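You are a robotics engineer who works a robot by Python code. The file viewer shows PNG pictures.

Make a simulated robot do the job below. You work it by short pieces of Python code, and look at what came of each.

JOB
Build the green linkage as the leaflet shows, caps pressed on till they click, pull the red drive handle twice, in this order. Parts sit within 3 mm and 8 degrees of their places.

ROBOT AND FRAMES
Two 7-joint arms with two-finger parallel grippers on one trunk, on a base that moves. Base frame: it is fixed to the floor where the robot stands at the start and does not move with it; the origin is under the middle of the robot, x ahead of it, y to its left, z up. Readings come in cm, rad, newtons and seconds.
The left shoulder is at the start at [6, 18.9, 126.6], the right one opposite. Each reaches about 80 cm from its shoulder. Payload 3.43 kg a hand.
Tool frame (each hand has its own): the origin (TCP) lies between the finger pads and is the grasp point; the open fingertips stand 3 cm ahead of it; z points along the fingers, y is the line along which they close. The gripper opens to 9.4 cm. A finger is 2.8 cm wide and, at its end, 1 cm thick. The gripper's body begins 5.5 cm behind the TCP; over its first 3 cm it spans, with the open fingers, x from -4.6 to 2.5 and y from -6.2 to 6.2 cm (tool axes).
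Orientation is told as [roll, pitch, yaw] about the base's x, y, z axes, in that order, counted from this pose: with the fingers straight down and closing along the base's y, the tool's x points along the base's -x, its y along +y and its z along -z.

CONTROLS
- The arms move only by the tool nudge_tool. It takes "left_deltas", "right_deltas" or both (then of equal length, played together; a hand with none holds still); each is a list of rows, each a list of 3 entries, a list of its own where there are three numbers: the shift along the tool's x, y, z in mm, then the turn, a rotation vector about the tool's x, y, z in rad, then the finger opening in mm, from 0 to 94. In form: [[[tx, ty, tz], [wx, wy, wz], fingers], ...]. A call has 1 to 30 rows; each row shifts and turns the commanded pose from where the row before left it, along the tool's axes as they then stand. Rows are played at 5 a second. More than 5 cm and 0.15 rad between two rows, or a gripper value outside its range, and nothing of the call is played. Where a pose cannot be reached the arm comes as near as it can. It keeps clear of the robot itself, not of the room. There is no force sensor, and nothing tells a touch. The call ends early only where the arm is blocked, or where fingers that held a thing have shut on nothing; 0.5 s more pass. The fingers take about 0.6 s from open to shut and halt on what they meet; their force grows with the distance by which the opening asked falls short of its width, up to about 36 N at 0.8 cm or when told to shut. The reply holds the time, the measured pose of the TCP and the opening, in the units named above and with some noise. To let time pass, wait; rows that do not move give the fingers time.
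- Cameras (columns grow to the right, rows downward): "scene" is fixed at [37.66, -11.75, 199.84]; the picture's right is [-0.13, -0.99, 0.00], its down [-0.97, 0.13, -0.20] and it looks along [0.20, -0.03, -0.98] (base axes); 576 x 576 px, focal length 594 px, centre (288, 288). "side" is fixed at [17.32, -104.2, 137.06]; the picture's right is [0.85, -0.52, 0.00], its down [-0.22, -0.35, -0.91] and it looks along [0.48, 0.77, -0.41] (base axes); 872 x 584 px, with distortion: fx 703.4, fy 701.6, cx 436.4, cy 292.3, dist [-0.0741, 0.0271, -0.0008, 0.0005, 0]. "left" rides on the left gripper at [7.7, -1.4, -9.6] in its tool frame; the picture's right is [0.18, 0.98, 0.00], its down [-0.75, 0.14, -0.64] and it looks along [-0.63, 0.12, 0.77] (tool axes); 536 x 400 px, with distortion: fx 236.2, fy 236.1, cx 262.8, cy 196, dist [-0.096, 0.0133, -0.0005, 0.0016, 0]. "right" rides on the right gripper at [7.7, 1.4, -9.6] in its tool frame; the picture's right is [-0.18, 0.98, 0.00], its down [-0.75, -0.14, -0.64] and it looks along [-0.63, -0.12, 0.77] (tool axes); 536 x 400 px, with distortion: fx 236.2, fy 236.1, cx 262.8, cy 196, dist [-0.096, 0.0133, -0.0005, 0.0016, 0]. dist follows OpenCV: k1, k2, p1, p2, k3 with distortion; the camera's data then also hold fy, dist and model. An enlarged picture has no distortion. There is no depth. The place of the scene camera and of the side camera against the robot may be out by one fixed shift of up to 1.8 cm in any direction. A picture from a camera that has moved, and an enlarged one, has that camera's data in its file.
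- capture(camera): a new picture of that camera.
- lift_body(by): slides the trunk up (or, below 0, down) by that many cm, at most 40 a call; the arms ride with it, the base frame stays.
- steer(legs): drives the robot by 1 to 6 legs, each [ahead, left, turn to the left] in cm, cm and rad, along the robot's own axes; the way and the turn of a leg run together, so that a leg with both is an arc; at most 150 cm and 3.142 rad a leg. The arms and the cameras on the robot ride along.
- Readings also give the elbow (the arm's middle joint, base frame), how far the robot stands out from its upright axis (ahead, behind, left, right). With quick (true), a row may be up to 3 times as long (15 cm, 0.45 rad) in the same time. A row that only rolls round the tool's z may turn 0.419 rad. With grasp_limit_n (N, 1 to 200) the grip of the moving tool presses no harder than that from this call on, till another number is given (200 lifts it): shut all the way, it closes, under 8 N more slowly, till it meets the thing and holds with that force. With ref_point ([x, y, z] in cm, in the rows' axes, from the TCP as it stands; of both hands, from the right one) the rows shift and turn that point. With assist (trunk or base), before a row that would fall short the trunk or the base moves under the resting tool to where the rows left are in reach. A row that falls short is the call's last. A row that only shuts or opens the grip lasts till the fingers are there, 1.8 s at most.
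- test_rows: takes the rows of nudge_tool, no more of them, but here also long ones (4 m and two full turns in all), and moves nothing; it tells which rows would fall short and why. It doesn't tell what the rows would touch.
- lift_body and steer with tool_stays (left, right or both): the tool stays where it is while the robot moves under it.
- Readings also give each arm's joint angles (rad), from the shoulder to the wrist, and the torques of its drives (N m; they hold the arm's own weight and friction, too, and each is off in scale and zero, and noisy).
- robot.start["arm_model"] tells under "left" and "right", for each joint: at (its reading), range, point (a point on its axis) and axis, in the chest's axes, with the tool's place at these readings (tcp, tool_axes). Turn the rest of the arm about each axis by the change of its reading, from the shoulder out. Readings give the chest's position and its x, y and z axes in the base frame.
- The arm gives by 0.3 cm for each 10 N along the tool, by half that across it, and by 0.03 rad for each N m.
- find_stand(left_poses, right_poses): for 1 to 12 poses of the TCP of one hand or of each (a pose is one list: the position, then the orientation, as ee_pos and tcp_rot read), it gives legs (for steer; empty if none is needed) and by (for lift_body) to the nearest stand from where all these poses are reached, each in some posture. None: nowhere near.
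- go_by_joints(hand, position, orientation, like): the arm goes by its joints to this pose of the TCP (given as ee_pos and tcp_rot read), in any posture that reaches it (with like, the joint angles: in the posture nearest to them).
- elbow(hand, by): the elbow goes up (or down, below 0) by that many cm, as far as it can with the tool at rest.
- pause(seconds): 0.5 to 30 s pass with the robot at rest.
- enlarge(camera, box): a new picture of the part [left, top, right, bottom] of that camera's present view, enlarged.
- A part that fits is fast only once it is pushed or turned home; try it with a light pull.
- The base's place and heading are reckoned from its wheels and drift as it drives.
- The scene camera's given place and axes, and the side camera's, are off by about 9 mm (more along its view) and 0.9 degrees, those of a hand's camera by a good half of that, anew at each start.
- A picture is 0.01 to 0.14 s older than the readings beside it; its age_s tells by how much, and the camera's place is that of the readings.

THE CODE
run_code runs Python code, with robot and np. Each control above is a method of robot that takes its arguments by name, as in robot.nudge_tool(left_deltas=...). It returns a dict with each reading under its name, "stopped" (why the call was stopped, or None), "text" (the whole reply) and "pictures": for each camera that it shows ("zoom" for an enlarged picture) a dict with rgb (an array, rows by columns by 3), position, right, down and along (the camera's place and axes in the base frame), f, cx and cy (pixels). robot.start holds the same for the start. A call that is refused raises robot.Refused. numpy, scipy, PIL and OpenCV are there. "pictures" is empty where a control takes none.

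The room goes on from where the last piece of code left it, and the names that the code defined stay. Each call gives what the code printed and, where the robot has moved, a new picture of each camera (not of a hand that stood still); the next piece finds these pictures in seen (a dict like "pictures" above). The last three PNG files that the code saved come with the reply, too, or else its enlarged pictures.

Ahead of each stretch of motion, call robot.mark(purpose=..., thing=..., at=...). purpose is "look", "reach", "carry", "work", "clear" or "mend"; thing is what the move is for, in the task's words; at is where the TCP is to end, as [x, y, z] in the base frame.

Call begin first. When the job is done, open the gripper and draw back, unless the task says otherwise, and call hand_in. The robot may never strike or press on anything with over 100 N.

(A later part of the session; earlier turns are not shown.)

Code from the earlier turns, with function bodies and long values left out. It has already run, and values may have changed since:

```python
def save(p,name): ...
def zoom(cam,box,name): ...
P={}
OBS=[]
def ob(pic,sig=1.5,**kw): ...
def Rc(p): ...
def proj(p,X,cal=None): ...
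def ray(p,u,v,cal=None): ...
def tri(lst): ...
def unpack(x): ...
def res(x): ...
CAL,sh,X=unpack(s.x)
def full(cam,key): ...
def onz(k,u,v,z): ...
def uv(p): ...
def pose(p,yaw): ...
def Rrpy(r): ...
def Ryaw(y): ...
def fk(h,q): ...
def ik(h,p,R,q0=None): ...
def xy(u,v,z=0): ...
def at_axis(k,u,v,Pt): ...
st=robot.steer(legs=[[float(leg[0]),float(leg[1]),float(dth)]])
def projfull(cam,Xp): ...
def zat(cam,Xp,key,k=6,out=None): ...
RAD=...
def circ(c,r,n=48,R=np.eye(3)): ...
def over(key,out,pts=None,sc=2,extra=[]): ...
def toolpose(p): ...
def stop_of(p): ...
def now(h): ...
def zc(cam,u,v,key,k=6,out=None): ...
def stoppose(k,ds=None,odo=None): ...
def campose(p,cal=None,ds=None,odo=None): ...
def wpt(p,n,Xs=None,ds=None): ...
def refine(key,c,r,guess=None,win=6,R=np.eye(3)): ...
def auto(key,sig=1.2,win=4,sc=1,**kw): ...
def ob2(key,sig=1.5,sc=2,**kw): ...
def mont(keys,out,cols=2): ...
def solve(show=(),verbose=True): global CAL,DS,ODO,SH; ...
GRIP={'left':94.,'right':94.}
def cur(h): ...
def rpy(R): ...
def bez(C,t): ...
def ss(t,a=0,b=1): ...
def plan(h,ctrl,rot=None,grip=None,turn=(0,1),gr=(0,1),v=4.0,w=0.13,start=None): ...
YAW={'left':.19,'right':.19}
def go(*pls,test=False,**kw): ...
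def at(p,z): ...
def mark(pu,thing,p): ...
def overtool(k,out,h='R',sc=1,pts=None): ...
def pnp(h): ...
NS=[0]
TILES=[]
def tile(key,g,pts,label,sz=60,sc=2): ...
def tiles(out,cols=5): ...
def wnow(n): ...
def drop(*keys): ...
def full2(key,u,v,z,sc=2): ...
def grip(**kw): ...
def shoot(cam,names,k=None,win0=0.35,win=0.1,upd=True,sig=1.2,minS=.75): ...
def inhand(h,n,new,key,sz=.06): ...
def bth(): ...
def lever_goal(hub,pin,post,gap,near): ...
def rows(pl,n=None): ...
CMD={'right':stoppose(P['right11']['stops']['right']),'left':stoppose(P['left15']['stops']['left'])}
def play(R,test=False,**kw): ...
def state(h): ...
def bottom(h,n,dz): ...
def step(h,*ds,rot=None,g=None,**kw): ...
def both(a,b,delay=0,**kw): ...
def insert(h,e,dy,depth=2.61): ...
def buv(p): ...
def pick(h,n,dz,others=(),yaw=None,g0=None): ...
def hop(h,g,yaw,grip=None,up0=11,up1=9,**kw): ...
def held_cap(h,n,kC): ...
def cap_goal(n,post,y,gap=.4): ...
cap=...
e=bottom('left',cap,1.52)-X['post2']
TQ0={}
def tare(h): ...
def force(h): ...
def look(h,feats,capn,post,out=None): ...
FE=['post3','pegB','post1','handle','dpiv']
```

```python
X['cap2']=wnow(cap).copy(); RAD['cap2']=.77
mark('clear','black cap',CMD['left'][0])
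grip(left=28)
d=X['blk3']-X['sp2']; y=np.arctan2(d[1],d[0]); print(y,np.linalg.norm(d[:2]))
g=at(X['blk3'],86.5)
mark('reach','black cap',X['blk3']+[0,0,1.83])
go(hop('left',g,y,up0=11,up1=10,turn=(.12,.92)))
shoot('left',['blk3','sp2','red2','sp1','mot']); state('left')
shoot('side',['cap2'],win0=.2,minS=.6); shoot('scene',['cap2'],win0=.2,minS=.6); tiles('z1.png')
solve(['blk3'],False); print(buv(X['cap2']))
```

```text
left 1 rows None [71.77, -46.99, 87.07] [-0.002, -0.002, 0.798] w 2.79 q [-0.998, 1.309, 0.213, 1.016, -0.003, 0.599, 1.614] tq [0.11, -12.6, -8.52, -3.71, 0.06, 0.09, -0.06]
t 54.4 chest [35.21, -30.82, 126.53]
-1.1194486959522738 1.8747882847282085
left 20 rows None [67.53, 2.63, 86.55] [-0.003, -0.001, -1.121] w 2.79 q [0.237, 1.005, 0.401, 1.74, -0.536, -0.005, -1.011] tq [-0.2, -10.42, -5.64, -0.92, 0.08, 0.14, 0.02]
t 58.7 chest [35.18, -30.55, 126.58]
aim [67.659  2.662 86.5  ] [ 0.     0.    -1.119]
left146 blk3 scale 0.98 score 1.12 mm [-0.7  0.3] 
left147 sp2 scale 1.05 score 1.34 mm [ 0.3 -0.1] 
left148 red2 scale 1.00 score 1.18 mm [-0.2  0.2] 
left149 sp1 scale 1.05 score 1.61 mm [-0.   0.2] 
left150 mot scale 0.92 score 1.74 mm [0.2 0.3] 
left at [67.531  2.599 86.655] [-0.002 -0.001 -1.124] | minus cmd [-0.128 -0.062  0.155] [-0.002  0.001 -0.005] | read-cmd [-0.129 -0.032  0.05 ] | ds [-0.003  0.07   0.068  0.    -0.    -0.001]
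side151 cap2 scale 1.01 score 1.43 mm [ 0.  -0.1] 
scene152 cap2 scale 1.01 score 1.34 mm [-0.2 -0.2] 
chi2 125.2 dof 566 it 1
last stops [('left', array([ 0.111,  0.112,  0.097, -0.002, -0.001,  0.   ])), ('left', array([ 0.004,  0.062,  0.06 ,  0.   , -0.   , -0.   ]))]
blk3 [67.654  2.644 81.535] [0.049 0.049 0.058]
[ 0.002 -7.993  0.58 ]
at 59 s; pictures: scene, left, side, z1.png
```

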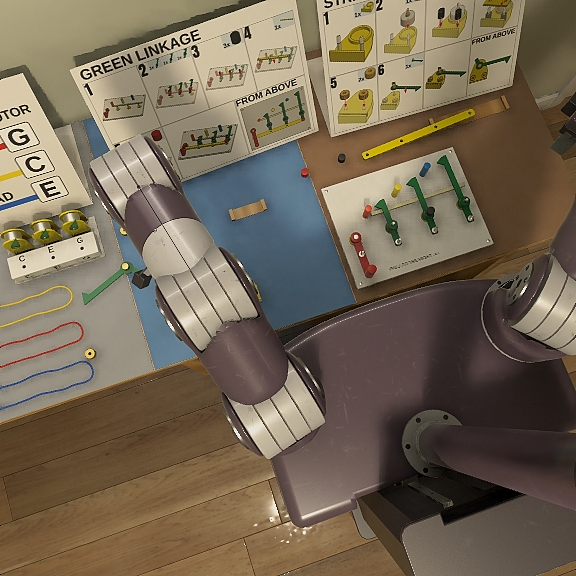

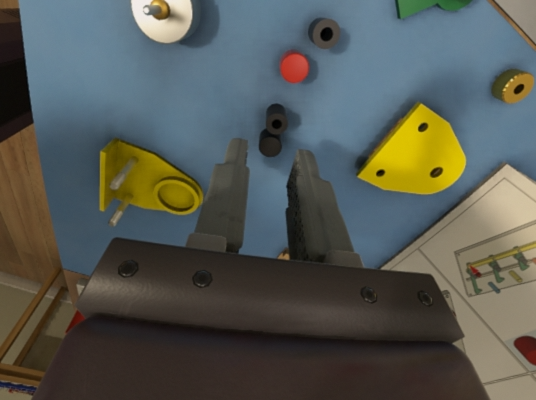

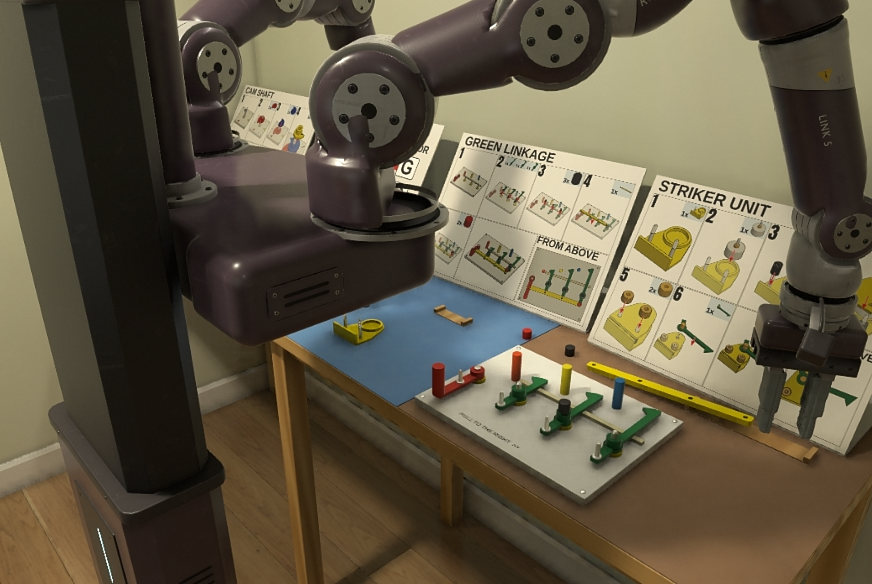

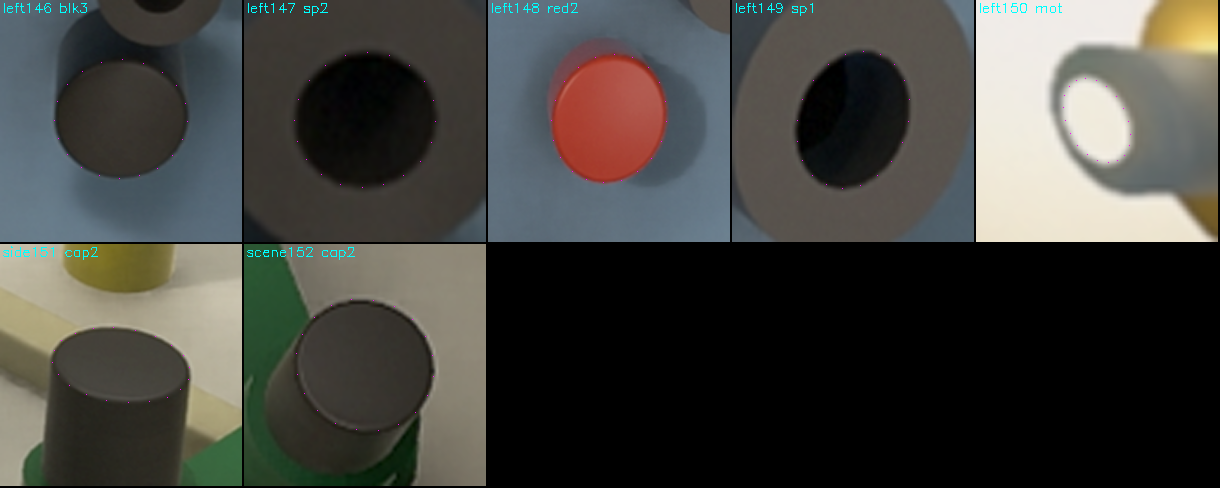

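```python
def pick(h,n,dz,others=(),yaw=None,off=0):
    g=X[n]+[0,0,dz]-off*CMD[h][1][:,0]; p0=cur(h)[0]
    go(plan(h,[at(g,p0[2]-.8),g],YAW[h] if yaw is None else yaw,v=1.8))
    got=shoot(h,[n]); key='%s%d'%(h,NS[0]); shoot(h,list(others),win0=.1); state(h)
    p_,R_=cur(h); d=R_.T@(X[n]-p_); print('in tool',d)
    if got and abs(d[0]-off)<.35 and abs(d[1])<.3 and abs(d[2]-dz)<.25: grip(**{h:0})
    else: print('NOT GRIPPED')
    return key
RAD.update(sp1=.325,sp2=.325)
kC=pick('left','blk3',1.85,['sp2','red2','sp1','mot'],off=.15)
if GRIP['left']==0 and 1.3<st['left_gripper_width']<1.7:
    cap=held_cap('left','blk3',kC)
    g=cap_goal(cap,'post1',-.5)+[.08,.03,-.1]
    mark('carry','black cap',g)
    go(hop('left',g,-.5,up0=14,up1=9))
    shoot('left',['dpiv','dpin','pegR','pin1','pin2','cap2','pin3',cap],minS=.7); state('left')
    print(bottom('left',cap,1.52)-X['post1'])
tiles('z1.png')
```

```text
left 5 rows None [67.73, 2.66, 83.37] [-0.003, 0.001, -1.121] w 2.79 q [0.234, 1.066, 0.496, 1.587, -0.534, -0.003, -1.009] tq [0.06, -10.57, -5.54, -1.18, 0.03, 0.01, -0.04]
t 60.0 chest [35.2, -30.54, 126.58]
aim [67.719  2.509 83.385] [ 0.     0.    -1.119]
left153 blk3 scale 0.98 score 0.97 mm [ 0.8 -2.2] 
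left154 sp2 scale 1.00 score 1.22 mm [0.1 0.1] 
left155 red2 scale 1.00 score 1.18 mm [-0.2  0.3] 
left156 sp1 scale 1.00 score 1.65 mm [-0.1  0.3] 
left157 mot scale 0.93 score 1.65 mm [0.  0.2] 
left at [67.743  2.552 83.332] [-0.002  0.001 -1.123] | minus cmd [-0.103 -0.034  0.094] [-0.002  0.004 -0.008] | read-cmd [-0.116  0.073  0.132] | ds [-0.012 -0.128  0.234 -0.    -0.    -0.001]
in tool [ 0.12  -0.037  1.797]
left 1 rows None [67.71, 2.66, 83.4] [0.003, -0.005, -1.123] w 1.48 q [0.237, 1.051, 0.522, 1.573, -0.532, -0.01, -1.012] tq [-0.54, -9.46, -5.22, -1.18, 0.11, -0.09, 0.0]
t 61.2 chest [35.18, -30.54, 126.58]
left158 L_blk3 scale 0.96 score 0.72 mm [ 0.7 -0.1] 
chi2 129.6 dof 579 it 1
last stops [('left', array([-0.007, -0.114,  0.21 , -0.   , -0.   , -0.001])), ('left', array([ 0.,  0.,  0.,  0., -0., -0.]))]
L_blk3 [0.156 0.015 1.79 ] [0.055 0.02  0.058]
left 15 rows None [70.46, -39.49, 88.09] [0.002, -0.001, -0.503] w 1.48 q [-0.901, 1.152, 0.22, 1.41, -0.002, 0.356, 0.215] tq [-0.35, -12.21, -7.34, -2.36, -0.01, 0.0, -0.03]
t 64.4 chest [35.3, -30.66, 126.51]
aim [ 70.646 -39.224  88.045] [ 0.   0.  -0.5]
left159 dpiv scale 0.94 score 1.53 mm [-0.7 -1.2] 
left160 dpin scale 1.00 score 1.71 mm [-0.3  0. ] 
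left161 pegR scale 0.98 score 1.43 mm [-0.1  0. ] 
left162 pin1 scale 1.05 score 0.86 mm [-0.2  0.2] 
left163 pin2 scale 0.98 score 0.77 mm [ 0.1 -0.1] 
left164 cap2 scale 1.01 score 1.37 mm [ 0.1 -0.3] 
left165 pin3 scale 0.93 score 0.71 mm [-0.1  0. ] 
left166 L_blk3 scale 0.96 score 0.75 mm [ 0.2 -0. ] 
left at [ 70.487 -39.49   88.068] [ 0.002  0.001 -0.503] | minus cmd [-0.159 -0.266  0.024] [ 0.002 -0.    -0.003] | read-cmd [-0.186 -0.266  0.045] | ds [ 0.102  0.06   0.067 -0.001 -0.001 -0.002]
[-0.077 -0.228  0.324]
at 64 s; pictures: scene, left, side, z1.png
```

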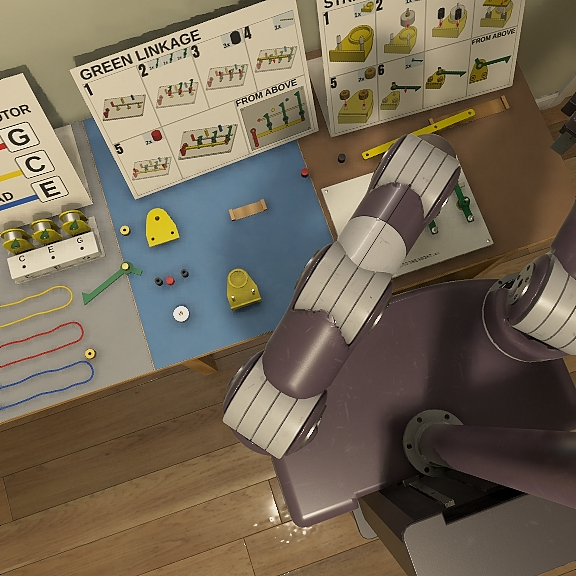

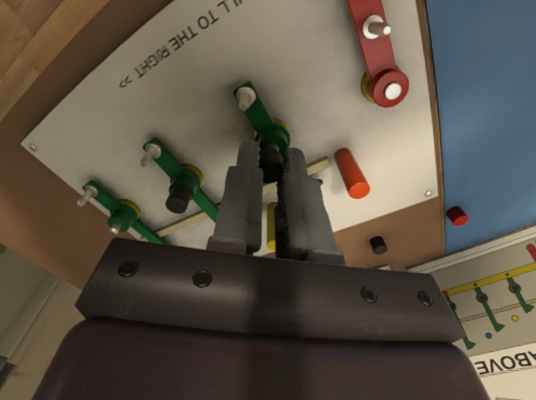

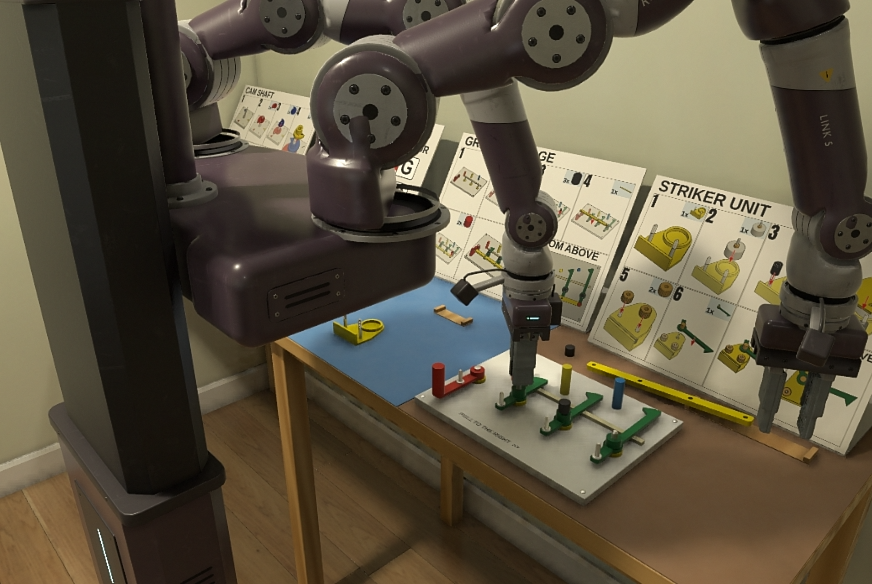

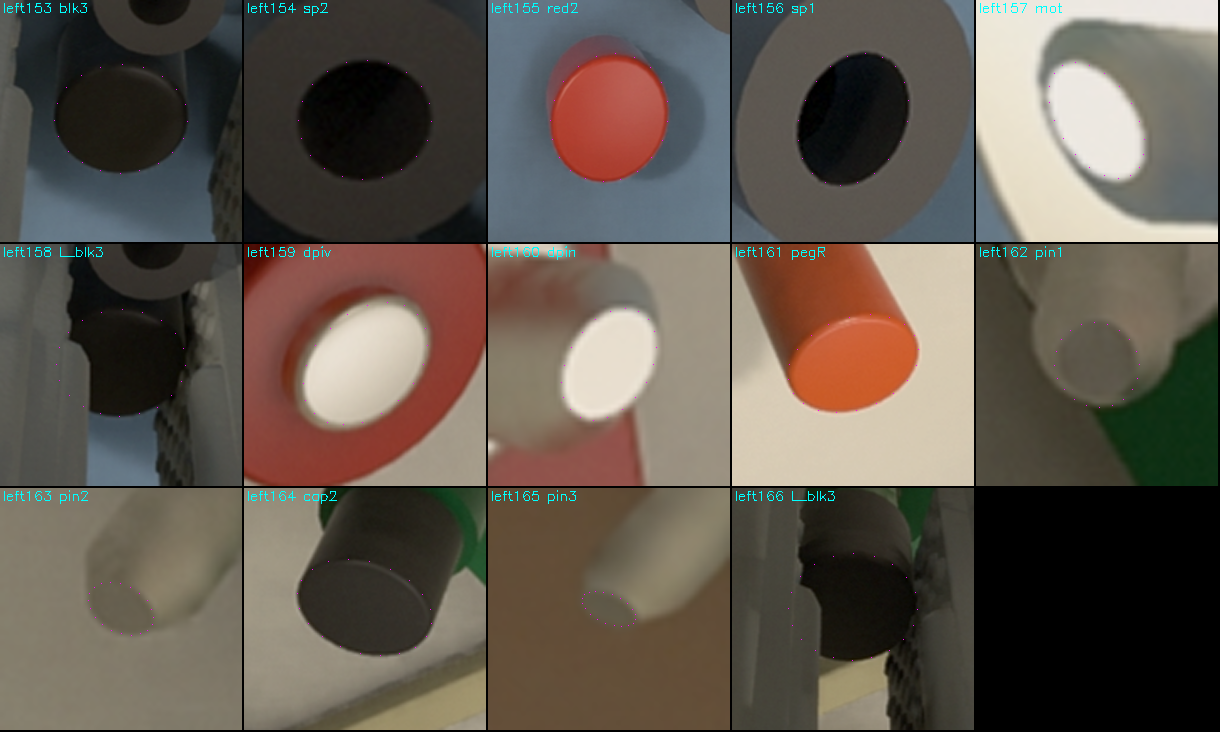

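```python
import io,contextlib
def look(h,feats,capn,post):
    n0=len(OBS)
    with contextlib.redirect_stdout(io.StringIO()): got=shoot(h,feats,minS=.7)
    TILES.clear(); df=cur(h)[0]-CMD[h][0]-TQ0[h+'o']; e=bottom(h,capn,1.52)-X[post]
    print('  feats',got,'deflection',df,'rpy',rpy(cur(h)[1]),'cap bottom - pin top',e)
    shoot(h,[capn],minS=.4); del OBS[n0:]; return df,e,force(h)
def press_cap(h,capn,post,feats,thing,depth=.93,extra=.7):
    e=bottom(h,capn,1.52)-X[post]; tare(h)
    mark('work',thing,cur(h)[0]-e-[0,0,depth])
    step(h,[-e[0],-e[1],-e[2]*.15],[0,0,-e[2]*.45],[0,0,-e[2]*.4-.1],[0,0,-.28],[0,0,-.3],[0,0,-(depth-.68)])
    df,e,F=look(h,feats,capn,post)
    if e[2]>-.55: print('NOT ON'); return False
    step(h,[0,0,-extra*.36],[0,0,-extra*.36],[0,0,-extra*.28])
    df,e1,F=look(h,feats,capn,post)
    up=df[2]+.25
    step(h,[0,0,up*.43],[0,0,up*.35],[0,0,up*.22])
    df,e2,F=look(h,feats,capn,post)
    return e2[2]-e1[2]<.08
solve([cap],False)
print(press_cap('left',cap,'post1',['dpiv','dpin','pegR','cap2','red1'],'black cap'))
zat('left',X['post1'],'t1',k=3,out='z1.png'); TILES.clear()
```

```text
chi2 132.6 dof 595 it 1
last stops [('left', array([-0., -0.,  0., -0., -0.,  0.])), ('left', array([ 0.097,  0.054,  0.064, -0.   , -0.   , -0.001]))]
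L_blk3 [0.165 0.021 1.786] [0.051 0.018 0.058]
left 6 rows None [70.45, -39.11, 86.92] [-0.001, 0.0, -0.5] w 1.48 q [-0.894, 1.183, 0.223, 1.388, 0.0, 0.344, 0.204] tq [0.56, -11.61, -6.97, -2.18, -0.1, 0.01, -0.02]
t 65.9 chest [35.2, -30.81, 126.53]
  feats ['dpiv', 'dpin', 'pegR', 'cap2', 'red1'] deflection [0.022 0.077 0.127] rpy [ 0.     0.001 -0.502] cap bottom - pin top [ 0.018  0.071 -0.803]
left172 L_blk3 scale 0.97 score 0.66 mm [0. 0.] 
force on hand (chest axes) N [-1.4 -1.1  1.3]
left 3 rows None [70.52, -39.32, 86.75] [0.001, 0.0, -0.5] w 1.48 q [-0.894, 1.192, 0.222, 1.377, 0.0, 0.349, 0.206] tq [0.0, -6.56, -3.3, -1.45, -0.12, -0.72, -0.01]
t 66.8 chest [35.07, -30.77, 126.51]
  feats ['dpiv', 'dpin', 'pegR', 'cap2', 'red1'] deflection [-0.014  0.04   0.713] rpy [ 0.    -0.    -0.502] cap bottom - pin top [-0.013  0.032 -0.917]
left178 L_blk3 scale 0.97 score 0.73 mm [0. 0.] 
force on hand (chest axes) N [-2.6  1.6 17. ]
left 3 rows None [70.57, -39.09, 87.14] [-0.002, -0.001, -0.5] w 1.48 q [-0.892, 1.173, 0.229, 1.396, 0.003, 0.34, 0.201] tq [0.83, -11.28, -7.08, -2.11, -0.26, 0.57, -0.01]
t 67.8 chest [35.14, -30.77, 126.64]
  feats ['dpiv', 'dpin', 'pegR', 'cap2', 'red1'] deflection [0.003 0.111 0.066] rpy [-0.002 -0.    -0.502] cap bottom - pin top [ 0.001  0.097 -0.601]
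left184 L_blk3 scale 0.98 score 0.66 mm [0.1 0. ] 
force on hand (chest axes) N [-1.1 -3.3 -1.1]
False
at 68 s; pictures: scene, left, side, z1.png
```

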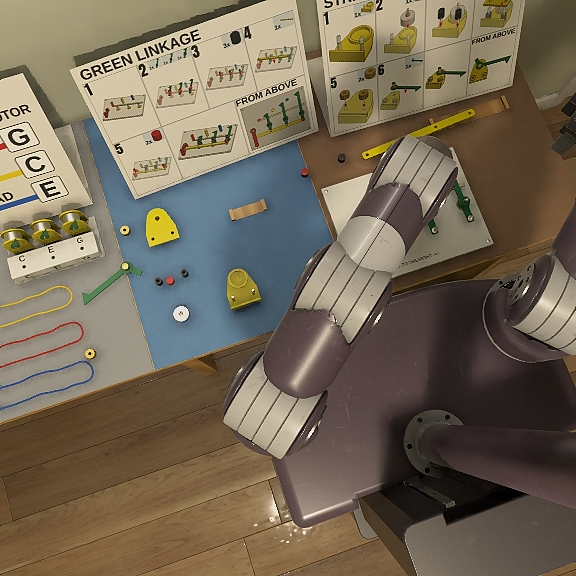

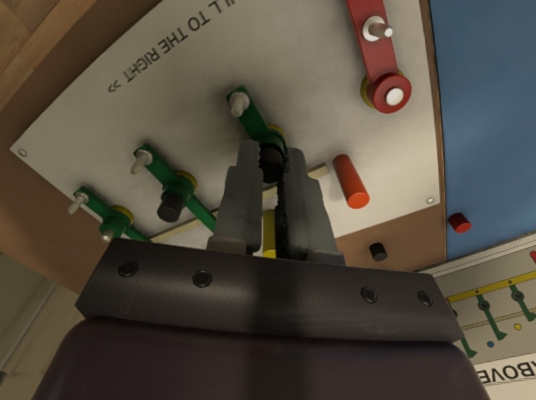

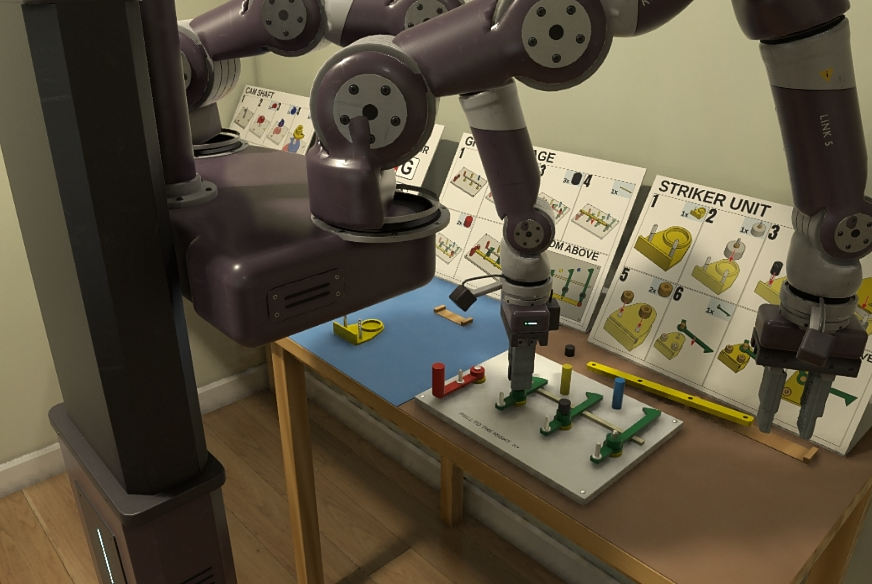

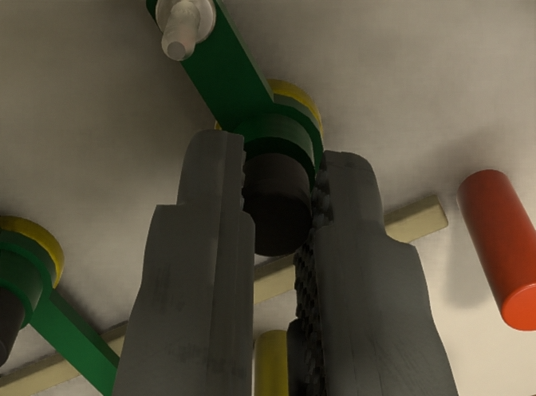

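```python
mark('mend','black cap',cur('left')[0]+[0,0,1.1])
step('left',[0,-.04,.3],[0,-.06,.5],[0,-.03,.3])
FE=['dpiv','dpin','pegR','cap2','red1']
shoot('left',FE+['pin1',cap],minS=.6); TILES.clear(); state('left'); print(bottom('left',cap,1.52)-X['post1'])
print(press_cap('left',cap,'post1',FE,'black cap',extra=.85))
TILES.clear()
```

```text
left 3 rows None [70.59, -39.3, 88.15] [0.001, 0.0, -0.5] w 1.48 q [-0.895, 1.145, 0.227, 1.414, -0.003, 0.356, 0.211] tq [-0.16, -11.54, -7.77, -2.69, 0.03, 0.16, -0.01]
t 68.6 chest [35.17, -30.73, 126.64]
left185 dpiv scale 0.94 score 1.53 mm [ 0.2 -1.3] 
left186 dpin scale 0.98 score 1.76 mm [-0.1  0.1] 
left187 pegR scale 0.98 score 1.40 mm [-0.1 -0.2] 
left188 cap2 scale 1.01 score 1.37 mm [-0.1 -0.1] 
left189 red1 scale 0.98 score 1.24 mm [0.4 0.1] 
left190 pin1 scale 1.03 score 0.80 mm [-0.1  0.2] 
left191 L_blk3 scale 0.97 score 0.78 mm [0. 0.] 
left at [ 70.573 -39.24   88.184] [ 0.002  0.001 -0.502] | minus cmd [-0.155 -0.106  0.034] [ 0.002 -0.    -0.002] | read-cmd [-0.138 -0.166  0.   ] | ds [ 0.099 -0.03   0.074 -0.001 -0.    -0.   ]
[0.009 0.035 0.447]
left 6 rows None [70.35, -39.28, 86.91] [0.003, -0.002, -0.501] w 1.48 q [-0.899, 1.183, 0.227, 1.381, -0.01, 0.351, 0.22] tq [-0.87, -10.52, -7.01, -2.83, 0.16, -0.51, 0.01]
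t 70.1 chest [35.32, -30.73, 126.56]
  feats ['dpiv', 'dpin', 'pegR', 'cap2', 'red1'] deflection [-0.024 -0.028  0.114] rpy [ 0.004  0.001 -0.502] cap bottom - pin top [-0.021 -0.024 -0.816]
left197 L_blk3 scale 0.96 score 0.73 mm [0. 0.] 
force on hand (chest axes) N [-0.3  3.   5.8]
left 3 rows None [70.48, -39.29, 86.79] [0.004, 0.0, -0.501] w 1.49 q [-0.897, 1.194, 0.223, 1.368, -0.012, 0.358, 0.22] tq [-1.23, -5.24, -3.26, -2.21, 0.29, -1.67, -0.01]
t 70.9 chest [34.95, -30.65, 126.61]
  feats ['dpiv', 'dpin', 'pegR', 'cap2', 'red1'] deflection [-0.015  0.021  0.856] rpy [ 0.005  0.002 -0.502] cap bottom - pin top [-0.013  0.03  -0.924]
left203 L_blk3 scale 0.96 score 0.73 mm [0.1 0. ] 
force on hand (chest axes) N [-2.2  7.1 24. ]
left 3 rows None [70.49, -39.28, 86.79] [0.003, 0.0, -0.501] w 1.48 q [-0.897, 1.182, 0.23, 1.382, -0.009, 0.347, 0.216] tq [-0.57, -14.56, -9.39, -3.22, 0.09, -0.36, 0.0]
t 71.7 chest [35.22, -30.75, 126.52]
  feats ['dpiv', 'dpin', 'pegR', 'cap2', 'red1'] deflection [-0.01   0.026 -0.252] rpy [ 0.003  0.003 -0.502] cap bottom - pin top [-0.014  0.032 -0.925]
left209 L_blk3 scale 0.98 score 0.76 mm [0. 0.] 
force on hand (chest axes) N [-0.2  1.7 -4. ]
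True
at 72 s; pictures: scene, left, side, 1008_zoom.png, 1011_zoom.png, 1018_zoom.png
```

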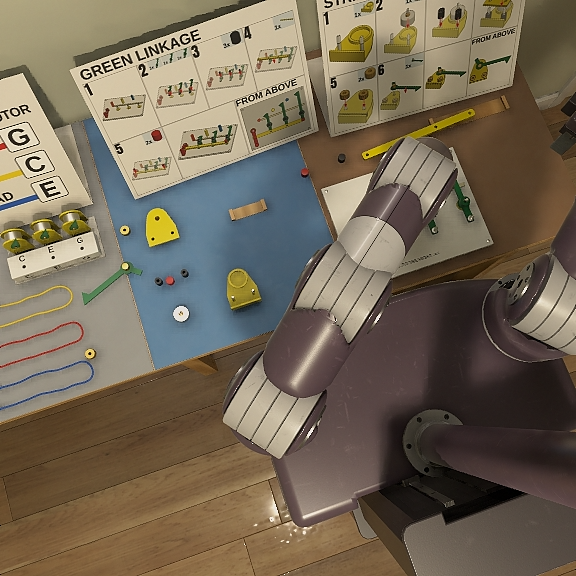

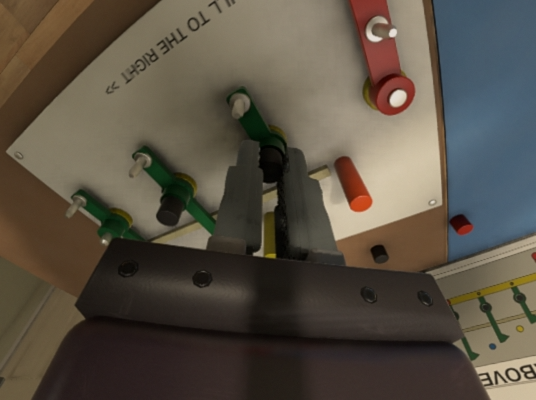

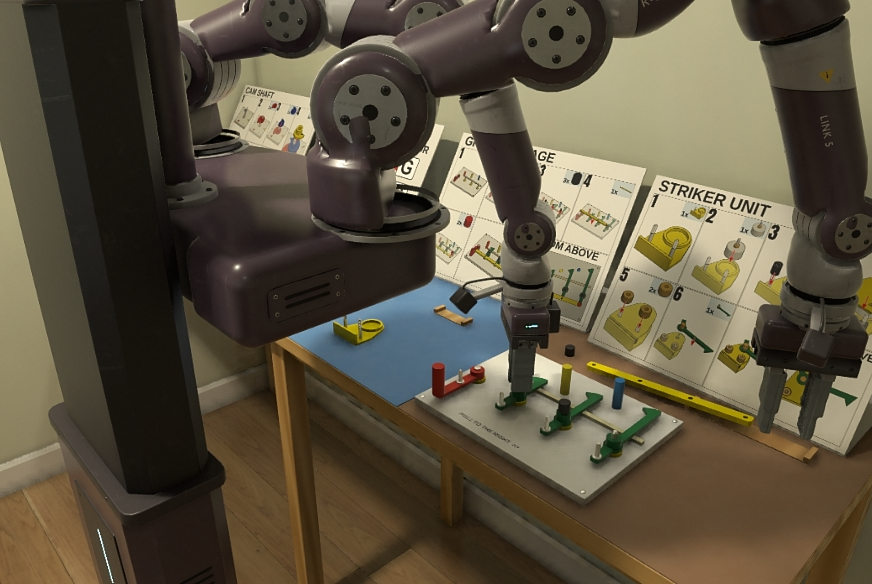

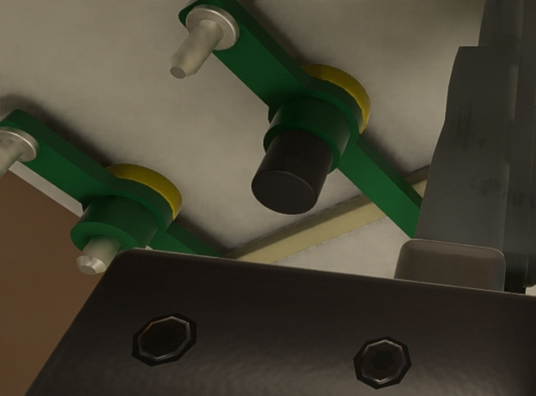

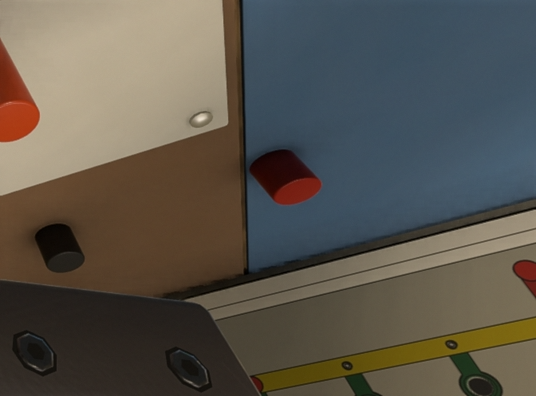

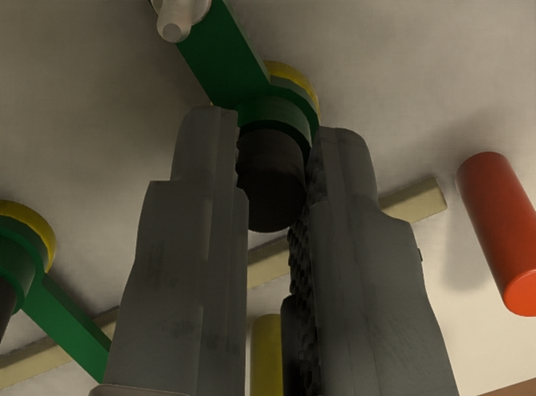

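```python
X['cap1']=wnow(cap).copy(); RAD['cap1']=.775
mark('clear','black cap',CMD['left'][0])
grip(left=28)
a=hop('left',at(X['red2'],86.7),-1.5,up0=12,up1=10)
g=at(X['blk1'],86.3)+[-.2,0,0]
b=plan('right',[at(g,95)+[-1,-2,0],g],.73,28,start=CMD['right'],v=4.5); b['hold']=1
mark('reach','black cap',X['blk1']+[0,0,1.85])
both(a,b,delay=4)
shoot('right',['blk1','h0','pegR','pegY','red1']); state('right')
shoot('side',['cap1'],win0=.2,minS=.6); shoot('left',['red2','sp1','sp2','mot']); state('left'); tiles('z1.png')
```

```text
left 1 rows None [70.54, -39.35, 87.03] [0.003, 0.0, -0.501] w 2.77 q [-0.895, 1.178, 0.229, 1.382, -0.007, 0.353, 0.215] tq [0.07, -12.02, -7.39, -2.47, 0.01, 0.03, -0.02]
t 72.9 chest [35.17, -30.75, 126.5]
left 18 rows None [65.72, 7.52, 86.78] [-0.002, -0.005, -1.501] w 2.77 q [0.391, 1.084, 0.243, 1.819, -0.73, -0.002, -1.349] tq [-0.02, -10.12, -5.94, -0.75, 0.01, 0.03, -0.02]
right 18 rows None [87.28, -31.64, 86.16] [0.003, 0.001, 0.731] w 2.73 q [-0.173, 1.447, -0.197, 1.485, 0.012, 0.407, -0.386] tq [0.68, -16.61, -8.17, -3.02, -0.02, -0.07, -0.06]
t 77.7 chest [35.34, -30.41, 126.47]
right210 blk1 scale 0.98 score 0.97 mm [-0.1  1.6] 
right211 h0 scale 1.01 score 1.44 mm [0.1 0.2] 
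pegR out of view
pegY out of view
right212 red1 scale 0.98 score 1.27 mm [0.1 0.1] 
right at [ 87.359 -31.576  86.137] [0.007 0.002 0.733] | minus cmd [ 0.234 -0.041 -0.163] [0.003 0.006 0.003] | read-cmd [ 0.155 -0.104 -0.14 ] | ds [-0.129 -0.075 -0.057 -0.     0.    -0.   ]
side213 cap1 scale 1.00 score 1.10 mm [0.3 0.2] 
left214 red2 scale 1.00 score 1.19 mm [-0.5 -1.3] 
left215 sp1 scale 1.00 score 1.37 mm [0. 0.] 
left216 sp2 scale 1.00 score 1.37 mm [0.1 0. ] 
left217 mot scale 0.94 score 1.18 mm [-0.1  0.1] 
left at [65.72   7.507 86.791] [-0.004 -0.003 -1.503] | minus cmd [-0.002  0.028  0.091] [-0.003  0.004 -0.003] | read-cmd [-0.002  0.042  0.08 ] | ds [ 0.076 -0.09   0.048 -0.    -0.    -0.   ]
at 78 s; pictures: scene, right, left, side, z1.png
```

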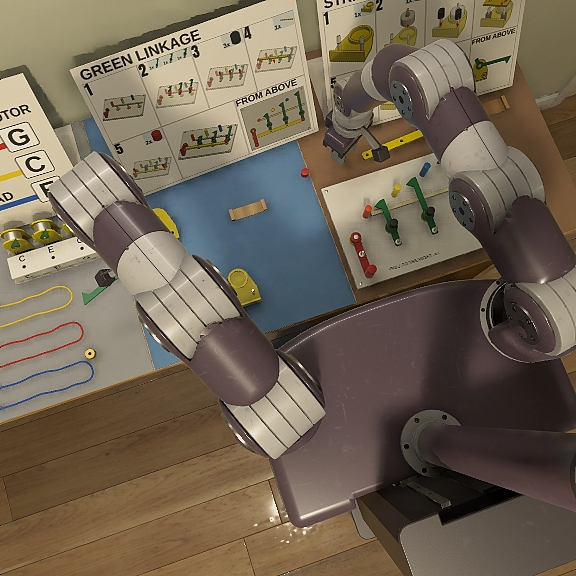

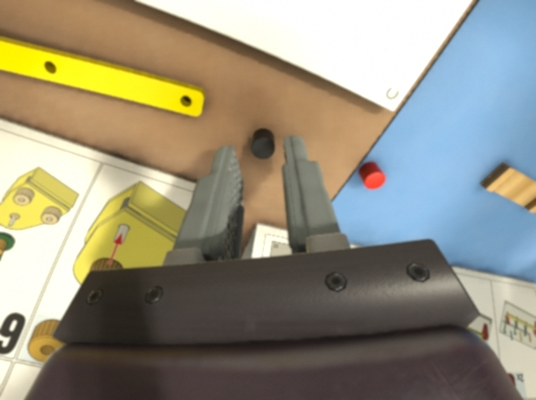

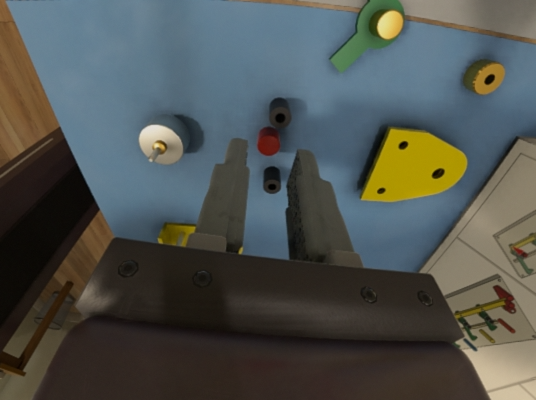

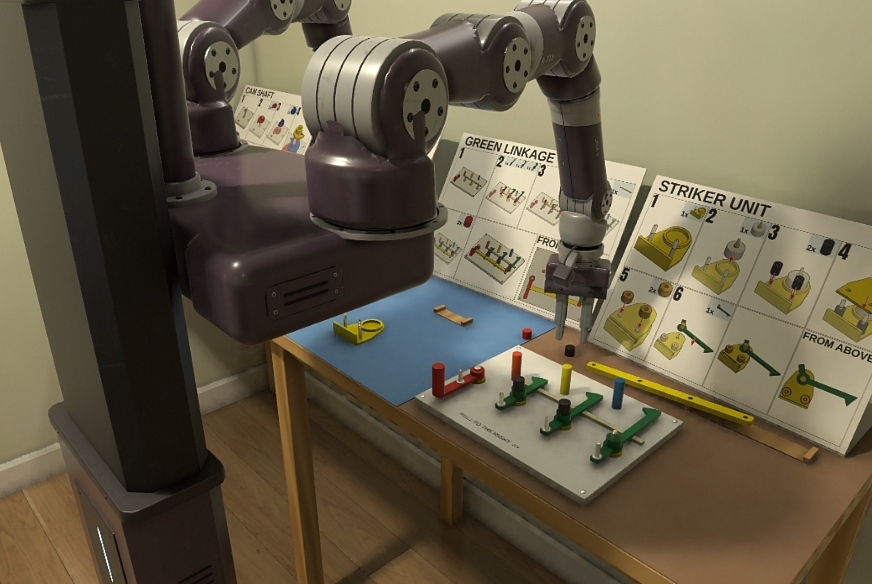

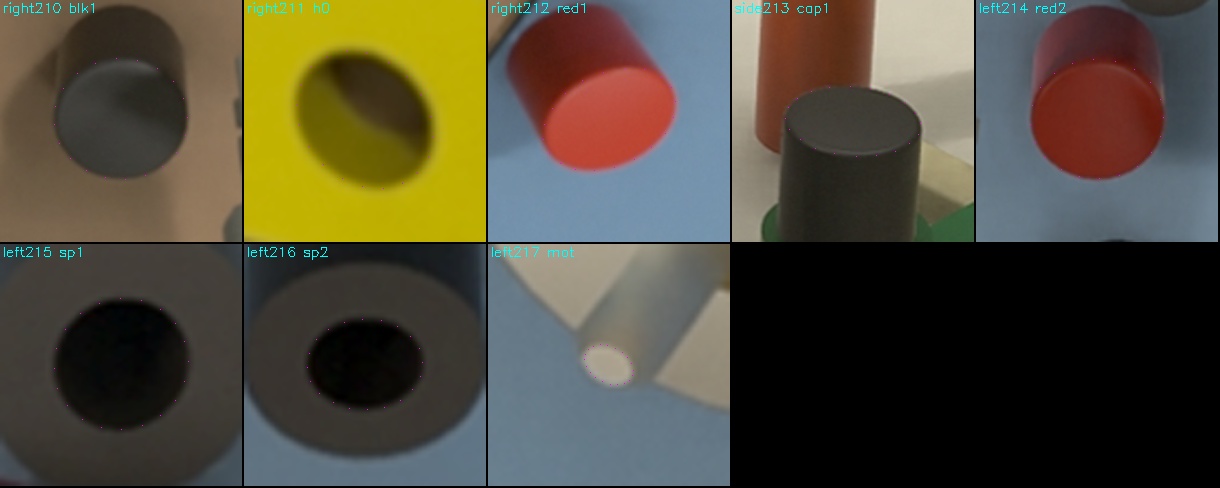

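```python
shoot('right',['h1'],win0=.1); shoot('scene',['cap1'],win0=.1); TILES.clear()
kC=pick('right','blk1',1.85,['h0','h1','red1'])
if GRIP['right']==0 and 1.3<st['right_gripper_width']<1.7:
    cap=held_cap('right','blk1',kC); print('cap1',buv(X['cap1']))
    g=cap_goal(cap,'post3',.73,.45)+[-.24,0,.08]
    mark('carry','black cap',g)
    go(hop('right',g,.73,up0=13,up1=6))
    FE=['cap2','cap1','dpiv','pin3','pin2']
    shoot('right',FE+[cap],minS=.7); shoot('side',[cap],win0=.15,minS=.6); solve([cap],False); state('right')
    print(bottom('right',cap,1.52)-X['post3'])
tiles('z1.png')
```

```text
right218 h1 scale 1.03 score 1.39 mm [0.1 0.1] 
scene219 cap1 scale 1.00 score 1.26 mm [ 0.4 -0.2] 
right 5 rows None [87.33, -31.57, 83.39] [-0.001, -0.001, 0.733] w 2.73 q [-0.178, 1.522, -0.185, 1.414, 0.0, 0.386, -0.368] tq [-0.2, -17.32, -7.7, -2.35, -0.09, -0.25, -0.05]
t 79.1 chest [35.34, -30.4, 126.47]
aim [ 87.325 -31.536  83.359] [0.   0.   0.73]
right220 blk1 scale 1.00 score 0.83 mm [0.5 0.4] 
right221 h0 scale 1.03 score 1.37 mm [-0.2  0.1] 
right222 h1 scale 1.05 score 1.34 mm [0.  0.1] 
right223 red1 scale 0.98 score 1.27 mm [0.1 0.1] 
right at [ 87.288 -31.468  83.384] [-0.001 -0.003  0.732] | minus cmd [ 0.176  0.036 -0.133] [0.004 0.004 0.005] | read-cmd [ 0.219 -0.066 -0.127] | ds [ 0.004 -0.057 -0.047  0.    -0.    -0.001]
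in tool [ 0.023 -0.073  1.875]
right 1 rows None [87.3, -31.57, 83.4] [-0.001, -0.001, 0.733] w 1.53 q [-0.178, 1.52, -0.185, 1.415, -0.002, 0.387, -0.367] tq [0.05, -16.81, -8.02, -2.29, -0.09, -0.17, -0.07]
t 79.6 chest [35.34, -30.4, 126.47]
right224 R_blk1 scale 0.96 score 0.70 mm [0.4 0.5] 
chi2 137.7 dof 637 it 1
last stops [('right', array([ 0.01 , -0.042, -0.048,  0.   ,  0.   , -0.001])), ('right', array([-0., -0., -0.,  0.,  0.,  0.]))]
R_blk1 [-0.029 -0.022  1.862] [0.055 0.02  0.058]
cap1 [-0.008 -0.017  0.589]
right 12 rows None [73.18, -55.11, 88.21] [0.006, 0.004, 0.734] w 1.53 q [0.431, 1.114, 0.093, 2.091, 0.0, -0.154, -0.977] tq [0.26, -13.86, -5.14, 0.25, 0.02, -0.19, -0.07]
t 82.2 chest [35.35, -30.41, 126.61]
aim [ 73.094 -54.862  88.336] [0.   0.   0.73]
right225 cap2 scale 1.00 score 1.29 mm [0.2 1.4] 
right226 cap1 scale 1.00 score 1.38 mm [-0.1 -0.2] 
right227 dpiv scale 1.05 score 1.26 mm [-0.2  0. ] 
right228 pin3 scale 1.03 score 0.97 mm [-0.1  0. ] 
right229 pin2 scale 1.03 score 1.15 mm [0.  0.1] 
right230 R_blk1 scale 0.95 score 0.72 mm [-0.1  0. ] 
side231 R_blk1 scale 0.94 score 1.19 mm [-0.2 -0.4] 
chi2 140.2 dof 651 it 1
last stops [('right', array([ 0.,  0.,  0., -0., -0.,  0.])), ('right', array([-0.077, -0.052, -0.067, -0.   , -0.   ,  0.   ]))]
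R_blk1 [-0.013 -0.02   1.838] [0.047 0.016 0.05 ]
right at [ 73.273 -54.947  88.212] [0.003 0.004 0.734] | minus cmd [ 0.18  -0.086 -0.124] [-0.     0.005  0.004] | read-cmd [ 0.086 -0.248 -0.126] | ds [-0.077 -0.052 -0.067 -0.    -0.     0.   ]
[-0.096 -0.103  0.433]
at 82 s; pictures: scene, right, side, z1.png
```

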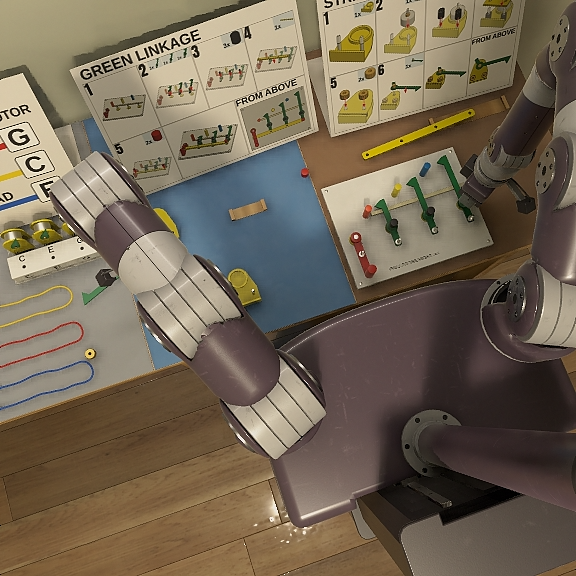

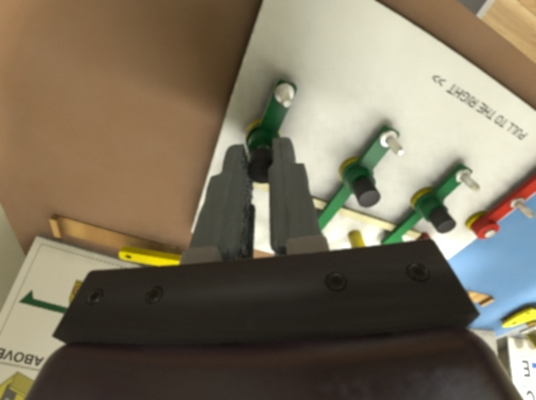

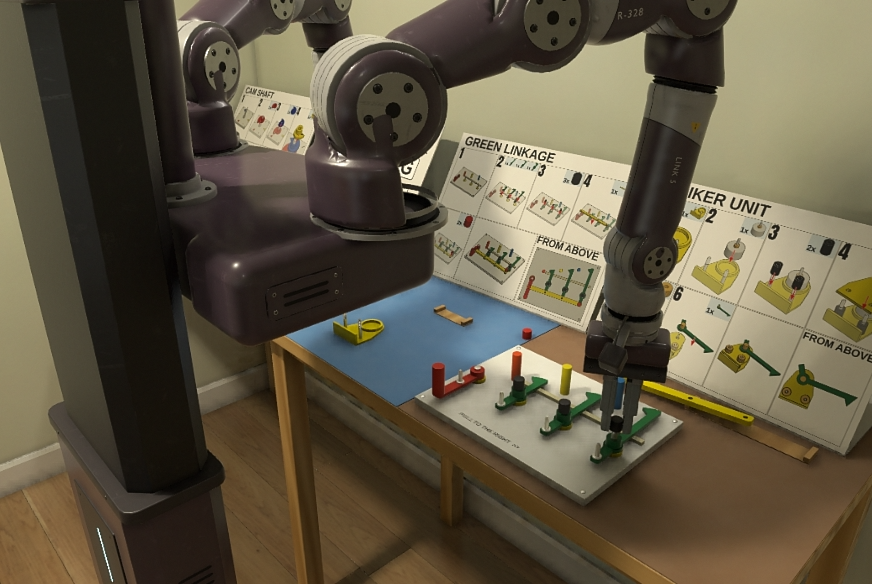

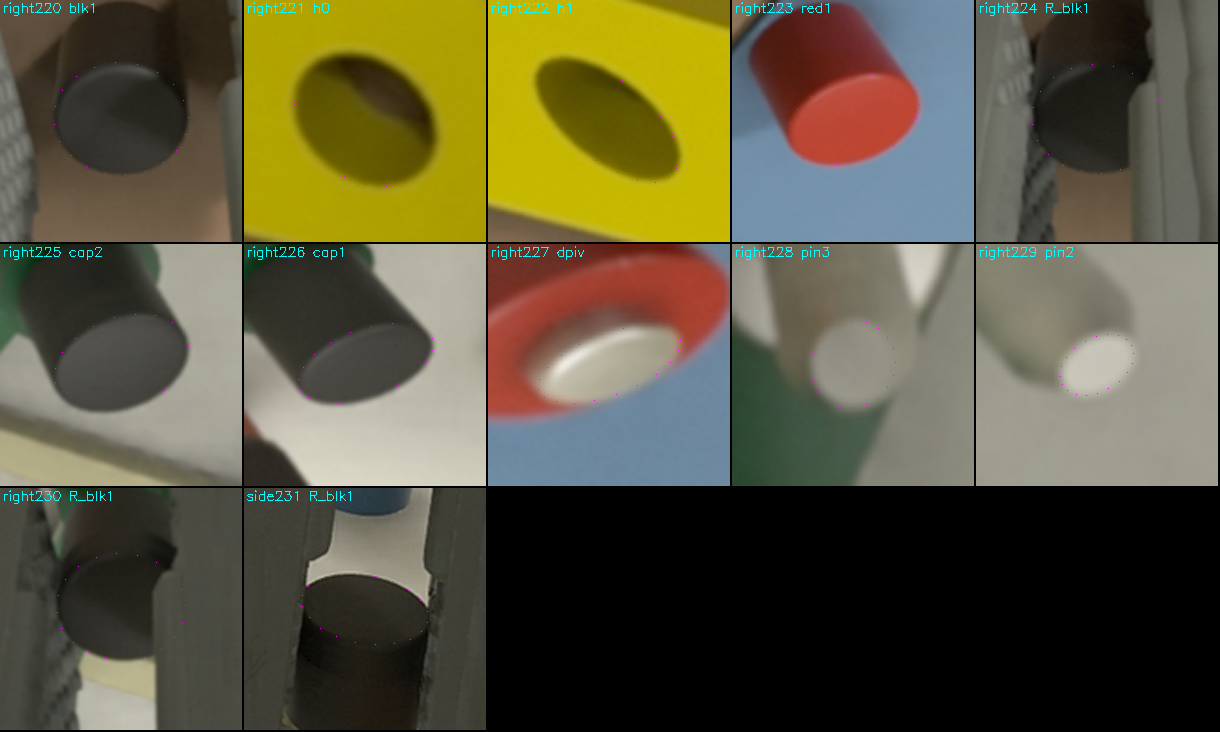

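```python
print(press_cap('right',cap,'post3',FE,'black cap',extra=.75))
tiles('z1.png')
```

```text
right 6 rows None [73.39, -54.98, 86.95] [0.006, 0.003, 0.734] w 1.53 q [0.428, 1.152, 0.098, 2.056, -0.003, -0.161, -0.97] tq [-0.35, -12.71, -4.7, 0.09, -0.13, -0.27, -0.03]
t 83.8 chest [35.33, -30.41, 126.61]
  feats ['cap2', 'cap1', 'dpiv', 'pin3', 'pin2'] deflection [ 0.033 -0.07   0.143] rpy [0.003 0.003 0.733] cap bottom - pin top [ 0.033 -0.069 -0.787]
right237 R_blk1 scale 0.95 score 0.66 mm [-0.  0.] 
force on hand (chest axes) N [-1.3 -2.1  4.2]
right 3 rows None [73.44, -54.91, 86.77] [-0.002, 0.002, 0.732] w 1.53 q [0.426, 1.159, 0.099, 2.047, 0.012, -0.164, -0.983] tq [-1.04, -6.73, -2.51, -0.48, -0.07, -0.23, -0.1]
t 84.6 chest [35.06, -30.4, 126.51]
  feats ['cap2', 'cap1', 'dpiv', 'pin3', 'pin2'] deflection [-0.004 -0.02   0.769] rpy [-0.002  0.002  0.732] cap bottom - pin top [ 0.011 -0.03  -0.911]
right243 R_blk1 scale 0.95 score 0.69 mm [-0.1  0. ] 
force on hand (chest axes) N [-2.3 -3.3 23.6]
right 3 rows None [73.43, -54.82, 87.24] [0.004, 0.004, 0.735] w 1.53 q [0.426, 1.14, 0.099, 2.059, 0.002, -0.155, -0.974] tq [0.1, -13.47, -5.78, -0.54, -0.18, -0.15, 0.01]
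t 85.6 chest [35.21, -30.42, 126.6]
  feats ['cap2', 'cap1', 'dpiv', 'pin3', 'pin2'] deflection [0.057 0.002 0.205] rpy [0.003 0.004 0.733] cap bottom - pin top [ 0.056  0.001 -0.456]
right249 R_blk1 scale 0.95 score 0.62 mm [-0.1  0. ] 
force on hand (chest axes) N [-1.3 -1.1  1.3]
False
at 86 s; pictures: scene, right, side, z1.png
```

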